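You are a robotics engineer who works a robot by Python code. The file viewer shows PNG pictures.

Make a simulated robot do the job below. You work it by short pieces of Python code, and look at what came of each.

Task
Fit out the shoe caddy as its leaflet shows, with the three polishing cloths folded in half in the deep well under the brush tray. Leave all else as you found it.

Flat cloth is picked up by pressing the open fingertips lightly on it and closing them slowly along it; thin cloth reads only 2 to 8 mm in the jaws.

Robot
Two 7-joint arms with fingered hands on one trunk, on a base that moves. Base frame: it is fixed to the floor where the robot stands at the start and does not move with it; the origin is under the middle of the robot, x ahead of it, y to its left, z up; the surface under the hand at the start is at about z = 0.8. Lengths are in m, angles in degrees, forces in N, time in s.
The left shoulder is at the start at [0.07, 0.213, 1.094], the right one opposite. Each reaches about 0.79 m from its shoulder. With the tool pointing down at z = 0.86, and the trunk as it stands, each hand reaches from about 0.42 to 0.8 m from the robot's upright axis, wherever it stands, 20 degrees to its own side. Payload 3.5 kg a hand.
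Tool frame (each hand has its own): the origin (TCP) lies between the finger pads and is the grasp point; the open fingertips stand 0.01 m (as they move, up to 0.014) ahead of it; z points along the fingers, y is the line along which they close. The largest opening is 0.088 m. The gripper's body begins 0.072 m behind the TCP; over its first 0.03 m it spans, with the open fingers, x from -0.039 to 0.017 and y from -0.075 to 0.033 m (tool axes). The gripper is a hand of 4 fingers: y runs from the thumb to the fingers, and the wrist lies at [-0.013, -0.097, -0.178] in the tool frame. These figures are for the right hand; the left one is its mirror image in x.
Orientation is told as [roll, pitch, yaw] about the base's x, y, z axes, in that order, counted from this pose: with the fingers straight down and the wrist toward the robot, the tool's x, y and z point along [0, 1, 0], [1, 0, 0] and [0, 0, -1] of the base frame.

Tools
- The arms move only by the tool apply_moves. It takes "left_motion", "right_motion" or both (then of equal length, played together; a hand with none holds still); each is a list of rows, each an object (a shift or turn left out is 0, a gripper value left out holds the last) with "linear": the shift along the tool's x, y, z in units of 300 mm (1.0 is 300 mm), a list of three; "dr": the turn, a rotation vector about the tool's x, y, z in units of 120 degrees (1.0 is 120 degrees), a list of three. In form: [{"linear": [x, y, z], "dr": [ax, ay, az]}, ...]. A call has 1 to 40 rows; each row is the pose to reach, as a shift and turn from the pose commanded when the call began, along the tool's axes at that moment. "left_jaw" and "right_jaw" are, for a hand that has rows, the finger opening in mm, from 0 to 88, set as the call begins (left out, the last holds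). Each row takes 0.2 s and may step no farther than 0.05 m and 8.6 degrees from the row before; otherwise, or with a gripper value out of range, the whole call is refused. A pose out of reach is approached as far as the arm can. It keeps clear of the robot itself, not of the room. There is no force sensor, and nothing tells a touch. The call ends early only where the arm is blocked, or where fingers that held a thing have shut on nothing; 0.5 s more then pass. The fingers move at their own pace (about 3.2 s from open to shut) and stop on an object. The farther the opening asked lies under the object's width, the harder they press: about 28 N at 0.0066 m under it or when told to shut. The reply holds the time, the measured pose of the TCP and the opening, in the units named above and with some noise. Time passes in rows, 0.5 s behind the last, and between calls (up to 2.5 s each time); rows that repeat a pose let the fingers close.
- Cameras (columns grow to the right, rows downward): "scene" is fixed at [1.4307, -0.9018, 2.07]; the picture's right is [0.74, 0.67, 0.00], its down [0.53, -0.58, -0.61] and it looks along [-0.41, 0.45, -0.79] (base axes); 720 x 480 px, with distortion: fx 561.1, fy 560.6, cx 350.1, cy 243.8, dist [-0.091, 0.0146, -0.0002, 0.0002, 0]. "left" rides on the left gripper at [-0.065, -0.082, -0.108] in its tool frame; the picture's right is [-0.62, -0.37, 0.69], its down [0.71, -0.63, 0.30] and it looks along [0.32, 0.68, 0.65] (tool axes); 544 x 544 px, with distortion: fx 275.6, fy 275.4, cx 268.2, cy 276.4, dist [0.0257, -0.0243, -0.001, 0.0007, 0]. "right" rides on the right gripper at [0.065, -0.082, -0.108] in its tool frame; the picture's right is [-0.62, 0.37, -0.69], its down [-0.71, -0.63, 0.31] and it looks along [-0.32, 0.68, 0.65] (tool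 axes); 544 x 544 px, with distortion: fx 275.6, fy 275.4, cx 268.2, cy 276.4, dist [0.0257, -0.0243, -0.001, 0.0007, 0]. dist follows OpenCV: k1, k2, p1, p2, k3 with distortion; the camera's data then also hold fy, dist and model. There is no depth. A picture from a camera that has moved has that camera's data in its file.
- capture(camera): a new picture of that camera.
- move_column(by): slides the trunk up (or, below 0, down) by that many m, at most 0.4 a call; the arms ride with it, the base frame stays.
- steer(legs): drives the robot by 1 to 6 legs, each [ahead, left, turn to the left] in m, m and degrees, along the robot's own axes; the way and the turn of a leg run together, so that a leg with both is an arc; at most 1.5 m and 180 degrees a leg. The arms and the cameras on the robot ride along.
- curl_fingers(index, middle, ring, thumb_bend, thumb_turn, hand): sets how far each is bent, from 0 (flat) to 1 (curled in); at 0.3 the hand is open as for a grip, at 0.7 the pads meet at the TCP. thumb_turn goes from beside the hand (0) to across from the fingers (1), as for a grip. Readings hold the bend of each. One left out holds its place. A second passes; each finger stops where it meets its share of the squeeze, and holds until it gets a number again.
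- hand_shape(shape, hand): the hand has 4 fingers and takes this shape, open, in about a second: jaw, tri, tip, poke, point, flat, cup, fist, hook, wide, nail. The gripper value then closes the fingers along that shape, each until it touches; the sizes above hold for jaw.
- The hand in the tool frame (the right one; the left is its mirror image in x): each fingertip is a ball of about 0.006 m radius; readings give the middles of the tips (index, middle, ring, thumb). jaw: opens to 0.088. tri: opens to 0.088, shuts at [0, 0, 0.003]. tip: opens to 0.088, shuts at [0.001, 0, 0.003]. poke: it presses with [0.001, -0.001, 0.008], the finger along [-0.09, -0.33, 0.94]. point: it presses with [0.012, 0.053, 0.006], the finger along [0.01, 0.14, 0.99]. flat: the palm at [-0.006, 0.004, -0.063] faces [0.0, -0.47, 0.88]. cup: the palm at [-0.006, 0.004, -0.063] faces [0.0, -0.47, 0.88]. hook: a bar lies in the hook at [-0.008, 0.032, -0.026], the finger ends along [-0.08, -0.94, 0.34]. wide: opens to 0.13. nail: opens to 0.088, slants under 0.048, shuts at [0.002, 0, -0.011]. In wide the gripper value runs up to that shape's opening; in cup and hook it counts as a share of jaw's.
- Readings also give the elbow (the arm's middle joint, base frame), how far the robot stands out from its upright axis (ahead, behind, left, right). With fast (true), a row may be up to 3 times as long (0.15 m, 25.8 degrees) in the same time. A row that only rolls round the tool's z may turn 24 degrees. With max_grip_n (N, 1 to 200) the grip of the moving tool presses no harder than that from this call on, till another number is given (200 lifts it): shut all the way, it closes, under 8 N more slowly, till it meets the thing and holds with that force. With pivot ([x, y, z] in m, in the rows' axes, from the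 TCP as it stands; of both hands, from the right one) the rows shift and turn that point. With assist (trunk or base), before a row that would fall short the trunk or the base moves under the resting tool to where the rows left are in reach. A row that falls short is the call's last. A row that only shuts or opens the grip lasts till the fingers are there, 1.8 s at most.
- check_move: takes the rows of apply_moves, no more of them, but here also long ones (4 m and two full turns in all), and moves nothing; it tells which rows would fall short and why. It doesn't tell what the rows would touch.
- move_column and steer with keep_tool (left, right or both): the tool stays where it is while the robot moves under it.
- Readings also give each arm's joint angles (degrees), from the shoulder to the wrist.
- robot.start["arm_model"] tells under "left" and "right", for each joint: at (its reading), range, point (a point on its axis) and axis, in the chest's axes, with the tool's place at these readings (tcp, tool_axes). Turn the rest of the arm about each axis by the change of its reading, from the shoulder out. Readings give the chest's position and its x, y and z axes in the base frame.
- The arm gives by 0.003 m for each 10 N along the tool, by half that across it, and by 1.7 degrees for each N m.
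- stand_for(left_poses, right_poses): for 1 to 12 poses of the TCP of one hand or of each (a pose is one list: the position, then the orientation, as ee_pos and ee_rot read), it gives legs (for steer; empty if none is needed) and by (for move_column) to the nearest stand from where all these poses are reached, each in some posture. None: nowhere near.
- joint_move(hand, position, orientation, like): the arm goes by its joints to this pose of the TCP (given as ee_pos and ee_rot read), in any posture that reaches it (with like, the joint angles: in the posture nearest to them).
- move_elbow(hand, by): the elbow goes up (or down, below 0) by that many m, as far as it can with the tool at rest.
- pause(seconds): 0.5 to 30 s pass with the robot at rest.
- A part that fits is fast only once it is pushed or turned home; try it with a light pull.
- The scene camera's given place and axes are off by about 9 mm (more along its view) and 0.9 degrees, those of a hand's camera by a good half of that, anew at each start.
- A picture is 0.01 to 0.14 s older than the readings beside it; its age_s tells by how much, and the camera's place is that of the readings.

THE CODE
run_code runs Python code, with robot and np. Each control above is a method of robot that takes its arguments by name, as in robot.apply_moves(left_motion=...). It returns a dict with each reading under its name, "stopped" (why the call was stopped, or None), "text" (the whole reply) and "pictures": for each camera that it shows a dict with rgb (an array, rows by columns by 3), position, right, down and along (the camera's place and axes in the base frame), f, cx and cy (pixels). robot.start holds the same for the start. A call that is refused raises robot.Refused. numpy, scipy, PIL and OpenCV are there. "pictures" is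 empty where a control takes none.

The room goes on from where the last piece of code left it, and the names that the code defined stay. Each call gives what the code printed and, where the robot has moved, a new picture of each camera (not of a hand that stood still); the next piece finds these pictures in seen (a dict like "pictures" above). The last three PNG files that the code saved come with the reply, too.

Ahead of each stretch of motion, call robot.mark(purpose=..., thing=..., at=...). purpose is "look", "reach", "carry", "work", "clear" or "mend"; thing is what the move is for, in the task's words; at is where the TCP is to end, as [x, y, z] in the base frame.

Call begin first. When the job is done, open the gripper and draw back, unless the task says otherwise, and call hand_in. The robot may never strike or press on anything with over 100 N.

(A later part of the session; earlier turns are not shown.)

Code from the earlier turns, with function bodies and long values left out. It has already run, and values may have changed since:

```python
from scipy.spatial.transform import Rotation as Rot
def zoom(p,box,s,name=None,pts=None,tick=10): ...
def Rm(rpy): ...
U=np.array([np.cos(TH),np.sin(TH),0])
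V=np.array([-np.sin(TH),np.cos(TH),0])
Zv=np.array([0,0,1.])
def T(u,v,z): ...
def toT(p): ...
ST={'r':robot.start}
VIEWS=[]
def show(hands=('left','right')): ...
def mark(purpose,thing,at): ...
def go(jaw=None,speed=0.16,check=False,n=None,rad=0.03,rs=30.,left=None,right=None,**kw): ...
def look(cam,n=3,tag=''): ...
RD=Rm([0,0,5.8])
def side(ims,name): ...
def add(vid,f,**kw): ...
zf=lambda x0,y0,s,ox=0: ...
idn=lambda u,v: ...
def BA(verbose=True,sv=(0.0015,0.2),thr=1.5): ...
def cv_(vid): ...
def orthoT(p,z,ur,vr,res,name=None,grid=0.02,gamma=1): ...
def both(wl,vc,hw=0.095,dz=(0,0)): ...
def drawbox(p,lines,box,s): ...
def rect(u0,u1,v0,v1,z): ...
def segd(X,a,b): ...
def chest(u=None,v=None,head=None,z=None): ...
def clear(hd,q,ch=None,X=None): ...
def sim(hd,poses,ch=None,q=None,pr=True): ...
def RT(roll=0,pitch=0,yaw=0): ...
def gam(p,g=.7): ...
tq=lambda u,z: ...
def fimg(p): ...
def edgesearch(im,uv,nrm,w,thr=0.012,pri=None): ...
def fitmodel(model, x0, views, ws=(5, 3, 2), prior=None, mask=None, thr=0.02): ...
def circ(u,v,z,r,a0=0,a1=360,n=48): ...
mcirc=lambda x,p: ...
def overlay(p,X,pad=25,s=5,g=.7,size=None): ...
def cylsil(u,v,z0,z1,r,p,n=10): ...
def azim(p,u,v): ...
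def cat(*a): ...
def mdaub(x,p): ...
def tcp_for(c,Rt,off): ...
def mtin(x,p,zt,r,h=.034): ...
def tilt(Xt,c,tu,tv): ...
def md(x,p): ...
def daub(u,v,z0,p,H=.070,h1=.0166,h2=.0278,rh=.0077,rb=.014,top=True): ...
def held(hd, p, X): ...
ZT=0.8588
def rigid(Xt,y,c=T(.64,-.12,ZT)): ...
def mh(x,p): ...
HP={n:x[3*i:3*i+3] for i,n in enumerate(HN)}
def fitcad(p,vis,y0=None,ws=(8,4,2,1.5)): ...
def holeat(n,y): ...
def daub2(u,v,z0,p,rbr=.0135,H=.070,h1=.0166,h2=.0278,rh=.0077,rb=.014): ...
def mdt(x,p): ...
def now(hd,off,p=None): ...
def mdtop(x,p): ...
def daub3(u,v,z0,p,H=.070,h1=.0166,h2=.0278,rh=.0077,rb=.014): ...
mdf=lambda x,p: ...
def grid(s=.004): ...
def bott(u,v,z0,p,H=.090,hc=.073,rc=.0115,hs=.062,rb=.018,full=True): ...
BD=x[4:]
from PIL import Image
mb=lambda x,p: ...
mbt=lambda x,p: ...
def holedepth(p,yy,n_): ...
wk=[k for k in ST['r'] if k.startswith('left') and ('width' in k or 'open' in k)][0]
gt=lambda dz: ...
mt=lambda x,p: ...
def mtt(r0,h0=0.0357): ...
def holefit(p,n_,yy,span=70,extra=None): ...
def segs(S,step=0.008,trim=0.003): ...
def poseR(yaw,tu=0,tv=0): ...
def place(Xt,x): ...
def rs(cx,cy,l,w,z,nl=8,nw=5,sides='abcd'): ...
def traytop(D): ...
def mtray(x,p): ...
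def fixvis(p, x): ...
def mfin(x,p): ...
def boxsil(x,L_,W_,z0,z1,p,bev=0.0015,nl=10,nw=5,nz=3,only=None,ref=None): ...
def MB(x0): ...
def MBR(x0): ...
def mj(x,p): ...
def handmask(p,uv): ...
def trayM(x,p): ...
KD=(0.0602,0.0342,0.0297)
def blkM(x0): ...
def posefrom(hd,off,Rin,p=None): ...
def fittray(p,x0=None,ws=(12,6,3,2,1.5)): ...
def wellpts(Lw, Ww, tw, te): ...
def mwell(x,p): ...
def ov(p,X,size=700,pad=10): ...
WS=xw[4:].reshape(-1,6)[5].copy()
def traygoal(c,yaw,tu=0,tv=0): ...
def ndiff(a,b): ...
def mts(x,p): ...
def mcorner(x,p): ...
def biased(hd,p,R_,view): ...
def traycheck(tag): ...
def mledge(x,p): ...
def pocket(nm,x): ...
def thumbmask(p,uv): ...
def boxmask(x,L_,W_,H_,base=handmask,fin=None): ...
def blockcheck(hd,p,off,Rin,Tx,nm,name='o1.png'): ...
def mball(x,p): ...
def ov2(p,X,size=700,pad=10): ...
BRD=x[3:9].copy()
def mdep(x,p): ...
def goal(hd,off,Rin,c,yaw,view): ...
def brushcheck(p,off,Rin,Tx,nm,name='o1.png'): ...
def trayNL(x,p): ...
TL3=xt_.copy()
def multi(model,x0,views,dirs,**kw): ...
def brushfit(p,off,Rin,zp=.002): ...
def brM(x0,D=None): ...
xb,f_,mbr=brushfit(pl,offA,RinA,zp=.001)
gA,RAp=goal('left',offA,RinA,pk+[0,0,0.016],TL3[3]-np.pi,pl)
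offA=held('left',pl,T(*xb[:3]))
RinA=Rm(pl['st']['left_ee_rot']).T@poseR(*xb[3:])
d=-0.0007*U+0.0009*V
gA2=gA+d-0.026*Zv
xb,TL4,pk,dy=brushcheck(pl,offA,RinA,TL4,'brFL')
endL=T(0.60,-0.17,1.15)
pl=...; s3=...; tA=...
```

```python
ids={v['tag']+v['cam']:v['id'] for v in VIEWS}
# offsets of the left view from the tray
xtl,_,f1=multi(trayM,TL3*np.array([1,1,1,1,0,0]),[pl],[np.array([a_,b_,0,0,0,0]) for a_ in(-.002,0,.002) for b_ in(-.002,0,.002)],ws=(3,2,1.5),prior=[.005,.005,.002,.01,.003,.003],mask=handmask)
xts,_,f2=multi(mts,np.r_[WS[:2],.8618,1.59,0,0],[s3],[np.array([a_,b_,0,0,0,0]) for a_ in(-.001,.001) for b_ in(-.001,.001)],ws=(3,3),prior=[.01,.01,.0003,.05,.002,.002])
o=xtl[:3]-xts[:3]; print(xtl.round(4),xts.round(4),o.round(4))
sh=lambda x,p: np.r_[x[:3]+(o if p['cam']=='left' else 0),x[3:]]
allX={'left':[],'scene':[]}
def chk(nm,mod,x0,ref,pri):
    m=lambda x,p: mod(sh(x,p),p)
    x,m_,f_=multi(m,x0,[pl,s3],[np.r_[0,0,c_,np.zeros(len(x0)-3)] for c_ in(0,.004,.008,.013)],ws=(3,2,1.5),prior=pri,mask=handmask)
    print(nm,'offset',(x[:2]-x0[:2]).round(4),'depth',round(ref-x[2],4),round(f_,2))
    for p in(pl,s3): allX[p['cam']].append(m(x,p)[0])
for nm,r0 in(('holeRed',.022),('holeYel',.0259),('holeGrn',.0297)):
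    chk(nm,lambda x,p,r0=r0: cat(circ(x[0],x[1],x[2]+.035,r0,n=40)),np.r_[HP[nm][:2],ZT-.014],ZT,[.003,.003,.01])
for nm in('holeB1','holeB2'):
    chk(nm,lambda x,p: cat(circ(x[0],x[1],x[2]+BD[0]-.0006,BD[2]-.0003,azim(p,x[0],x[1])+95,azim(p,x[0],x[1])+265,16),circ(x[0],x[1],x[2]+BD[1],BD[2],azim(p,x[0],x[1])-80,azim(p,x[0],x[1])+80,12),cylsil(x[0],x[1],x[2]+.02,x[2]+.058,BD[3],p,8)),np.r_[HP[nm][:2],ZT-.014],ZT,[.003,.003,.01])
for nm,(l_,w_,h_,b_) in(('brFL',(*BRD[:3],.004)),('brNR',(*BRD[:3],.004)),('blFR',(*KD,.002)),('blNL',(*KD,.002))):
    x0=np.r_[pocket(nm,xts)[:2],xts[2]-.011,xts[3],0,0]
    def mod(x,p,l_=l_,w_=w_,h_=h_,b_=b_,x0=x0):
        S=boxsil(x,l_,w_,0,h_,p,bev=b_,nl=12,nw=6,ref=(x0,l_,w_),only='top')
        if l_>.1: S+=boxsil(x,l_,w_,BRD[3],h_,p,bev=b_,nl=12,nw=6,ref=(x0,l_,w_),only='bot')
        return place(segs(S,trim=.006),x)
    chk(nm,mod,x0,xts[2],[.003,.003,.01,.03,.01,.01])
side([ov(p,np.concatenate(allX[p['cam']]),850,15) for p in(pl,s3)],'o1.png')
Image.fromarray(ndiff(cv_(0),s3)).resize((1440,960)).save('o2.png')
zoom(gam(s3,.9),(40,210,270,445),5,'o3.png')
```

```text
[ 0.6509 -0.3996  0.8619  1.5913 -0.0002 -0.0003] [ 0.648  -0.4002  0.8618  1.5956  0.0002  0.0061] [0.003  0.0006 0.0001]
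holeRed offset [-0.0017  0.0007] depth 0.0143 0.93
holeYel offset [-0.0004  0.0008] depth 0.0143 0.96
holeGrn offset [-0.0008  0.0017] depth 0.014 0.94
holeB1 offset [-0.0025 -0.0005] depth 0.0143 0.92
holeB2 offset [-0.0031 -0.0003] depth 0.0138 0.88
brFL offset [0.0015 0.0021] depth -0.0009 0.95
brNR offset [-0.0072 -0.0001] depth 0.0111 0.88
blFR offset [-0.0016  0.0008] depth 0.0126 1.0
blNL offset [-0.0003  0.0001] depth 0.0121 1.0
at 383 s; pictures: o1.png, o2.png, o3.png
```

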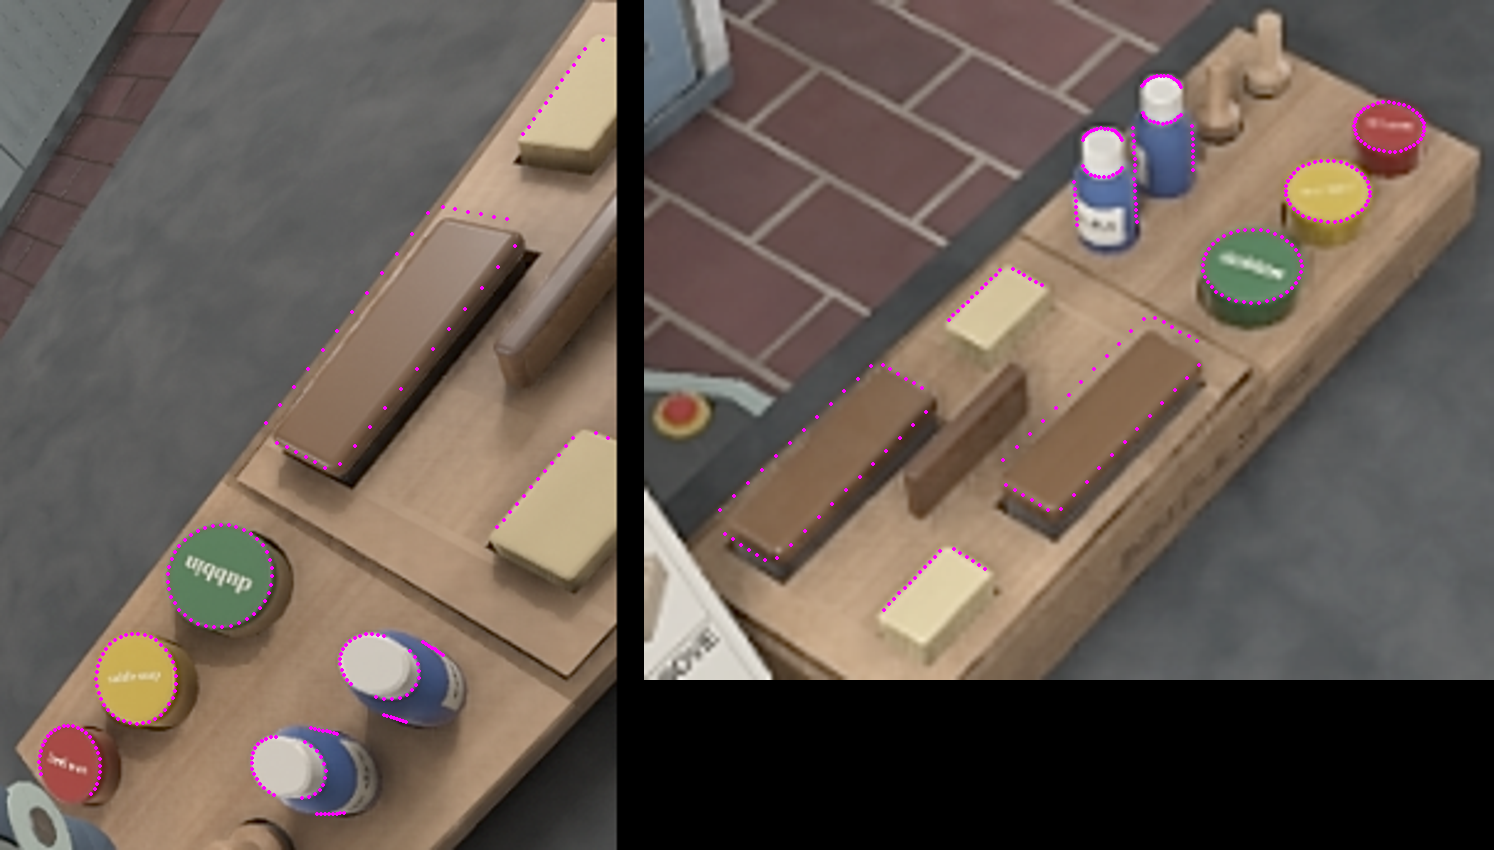

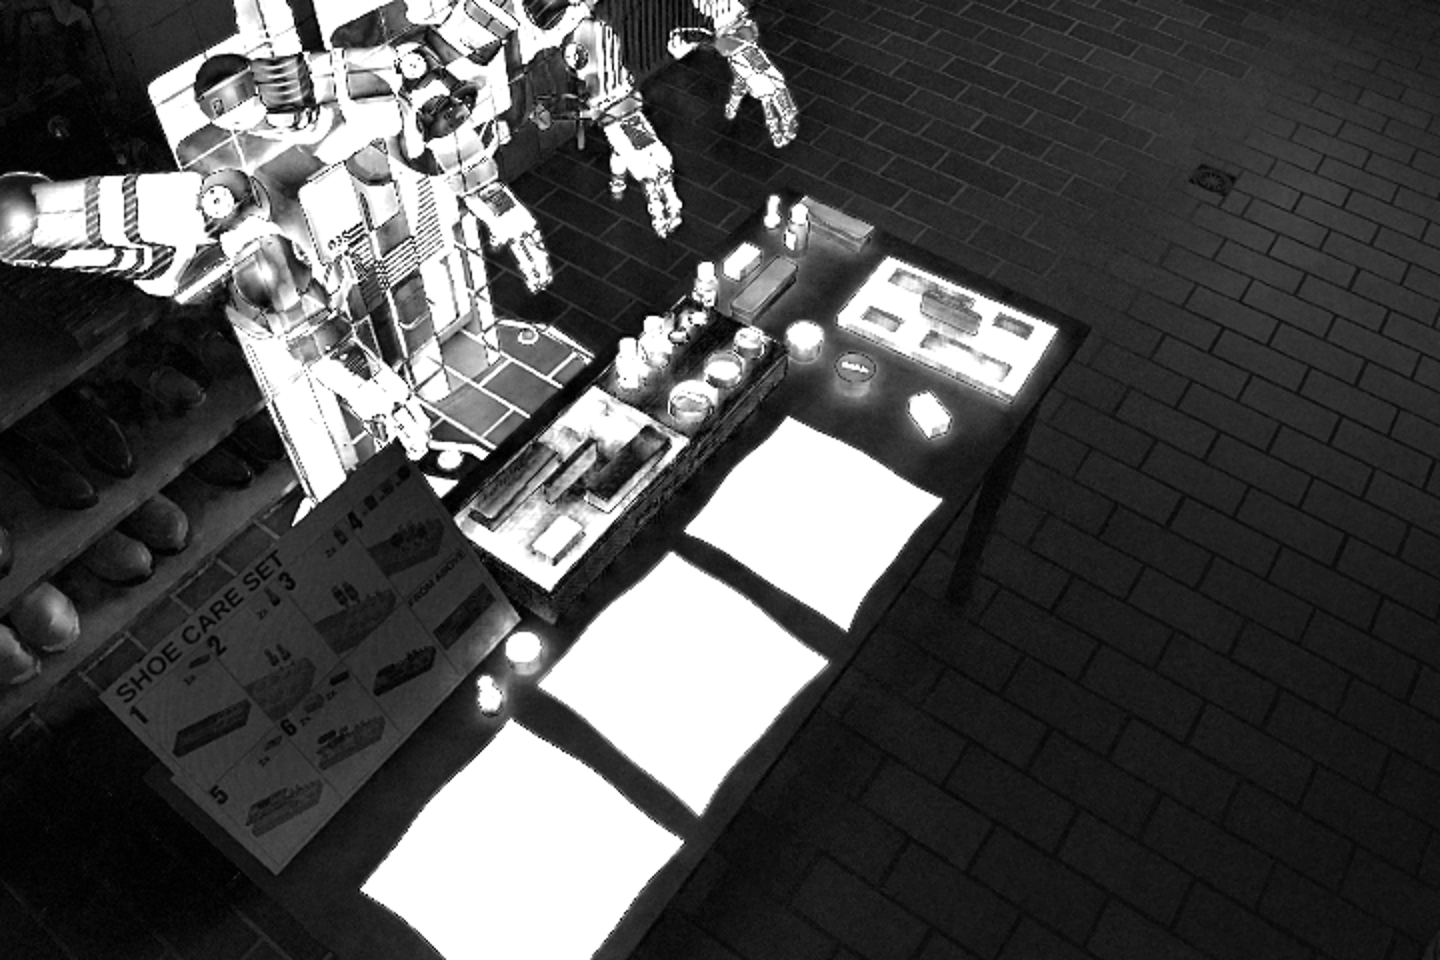

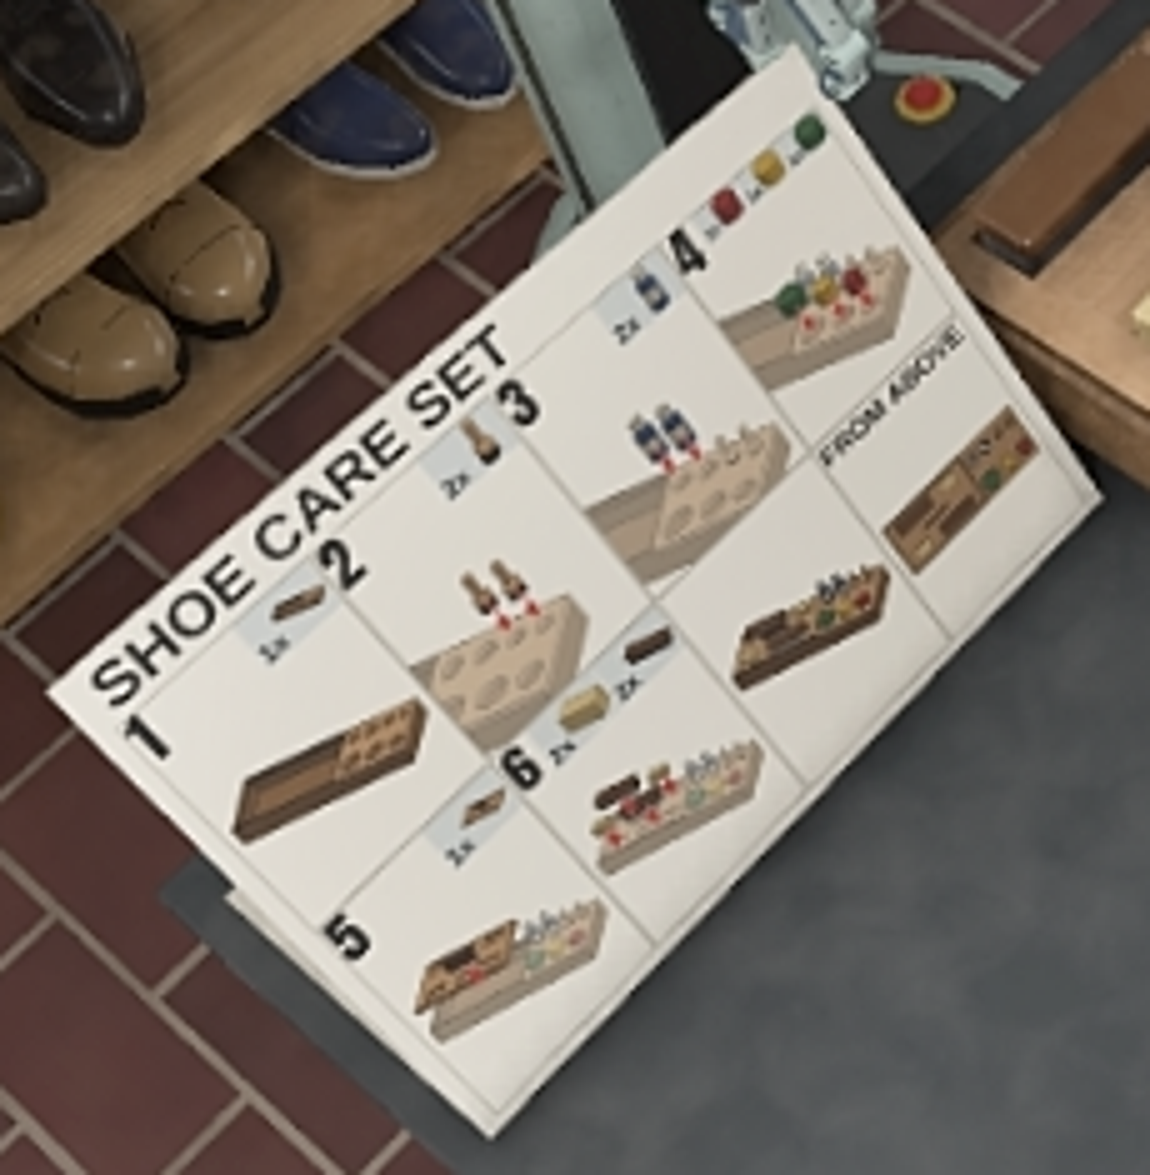

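```python
ims=[]
for nm in('brFL','brNR'):
    x0=np.r_[pocket(nm,xts)[:2],xts[2]-.0115,xts[3],0,0]
    def mod(x,p,x0=x0):
        x=sh(x,p)
        S=boxsil(x,BRD[0],BRD[1],0,BRD[2],p,bev=.004,nl=12,nw=6,ref=(x0,*BRD[:2]),only='top')+boxsil(x,BRD[0],BRD[1],BRD[3],BRD[2],p,bev=.004,nl=12,nw=6,ref=(x0,*BRD[:2]),only='bot')
        return place(segs(S,trim=.006),x)
    vv=[pl,s3] if nm=='brFL' else [s3]
    x,m_,f_,_=fitmodel(mod,x0,vv,ws=(2,1.5),prior=[.002,.002,.003,.02,.01,.01],mask=handmask,thr=.01)
    print(nm,(x[:2]-x0[:2]).round(4),'depth',round(xts[2]-x[2],4),x[3:].round(3),round(m_,2),round(f_,2))
    ims+=[ov(p,mod(x,p)[0],560,10) for p in vv]
side(ims,'o1.png')
# dauber tops by two views
a_=zoom(gam(pl),(335,395,430,475),8); b_=zoom(gam(s3),(325,135,365,180),14); side([a_,b_],'o2.png')
pD=cv_(ids['overRright']); side([zoom(gam(cv_(ids['waitTrayleft'])),(350,30,460,130),7),zoom(gam(cv_(ids['preB1left'])),(265,25,445,240),3.3)],'o3.png')
```

```text
brFL [0.0004 0.0008] depth 0.0109 [1.567 0.001 0.026] 0.21 0.92
brNR [-0.0026  0.0001] depth 0.0112 [ 1.595 -0.     0.002] 0.16 0.88
at 383 s; pictures: o1.png, o2.png, o3.png
```

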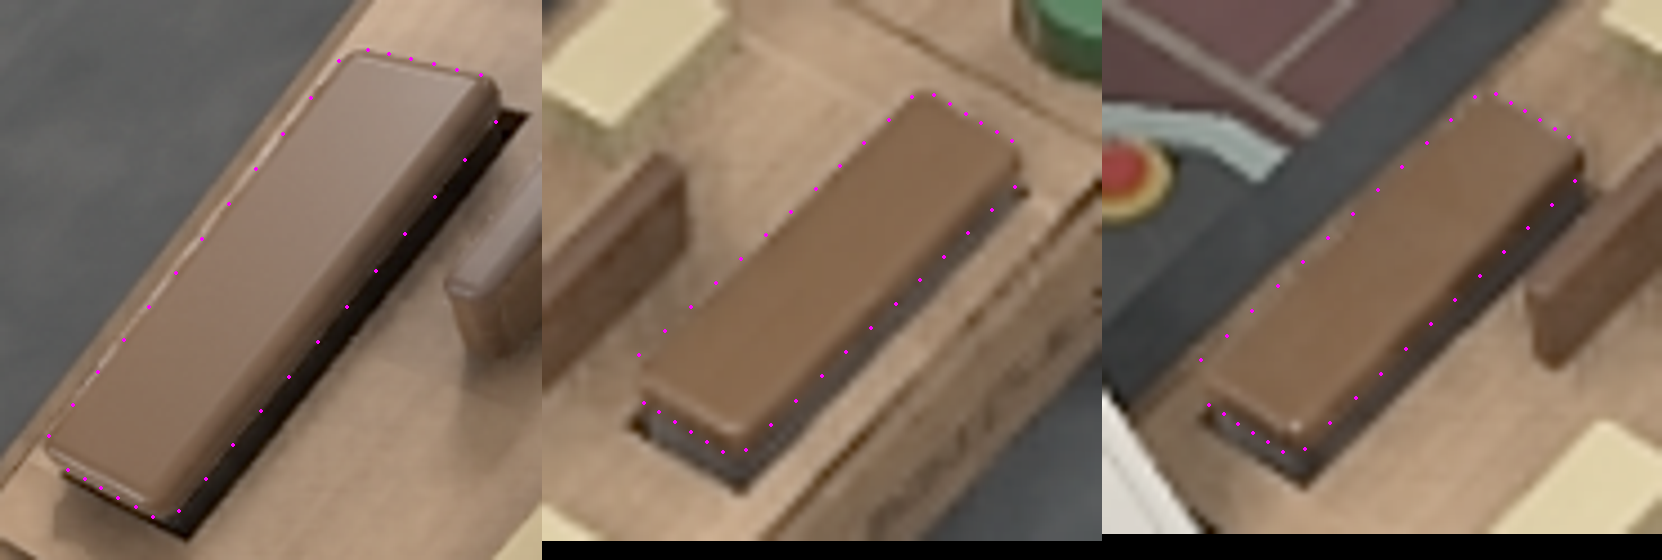

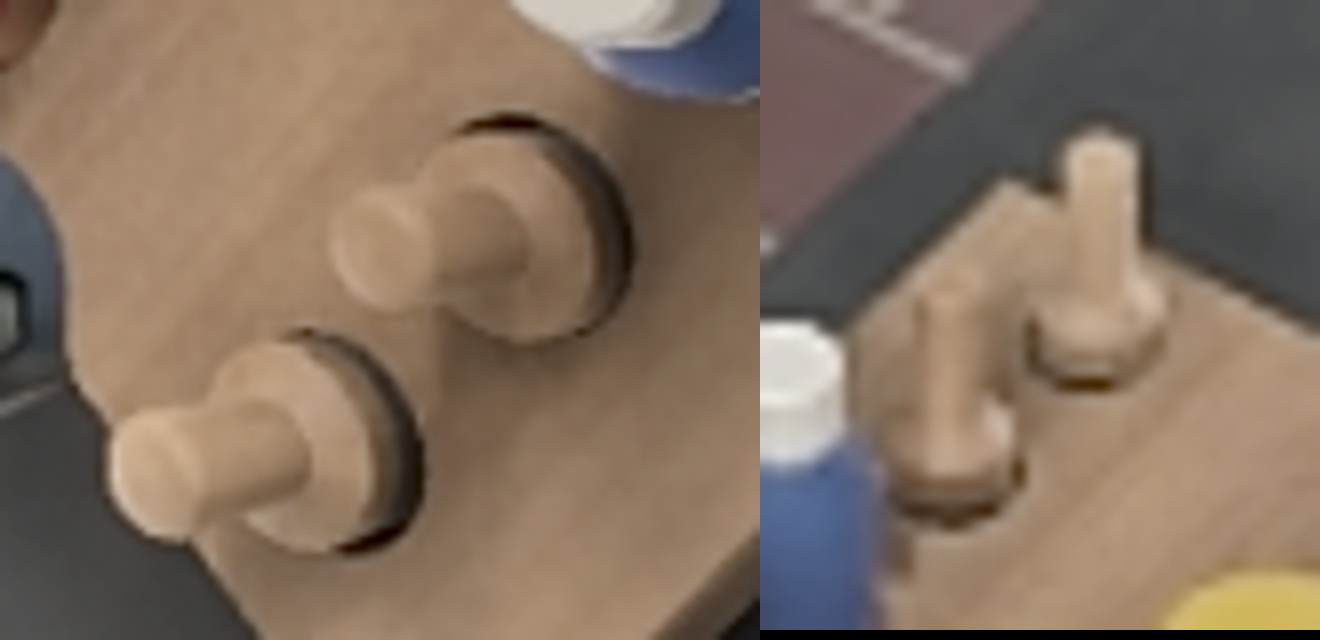

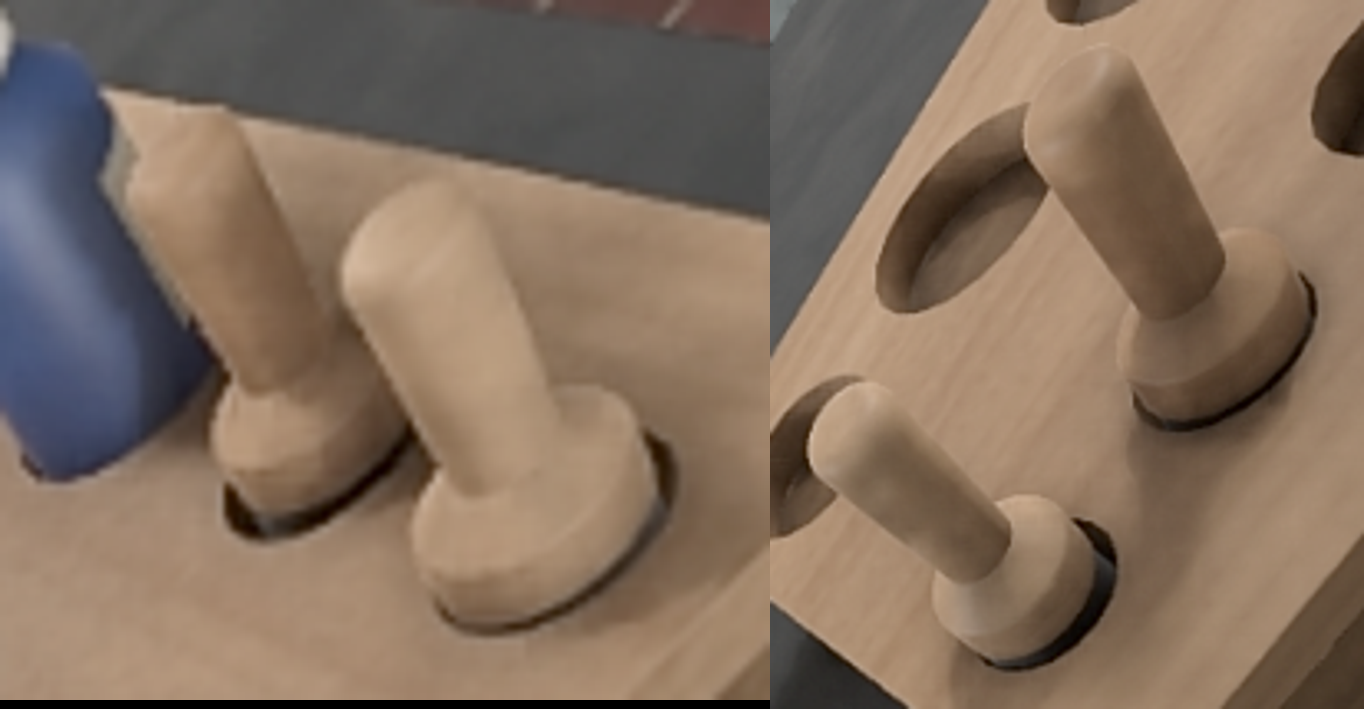

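Request:
hand_in()

```text
Handed in.
```

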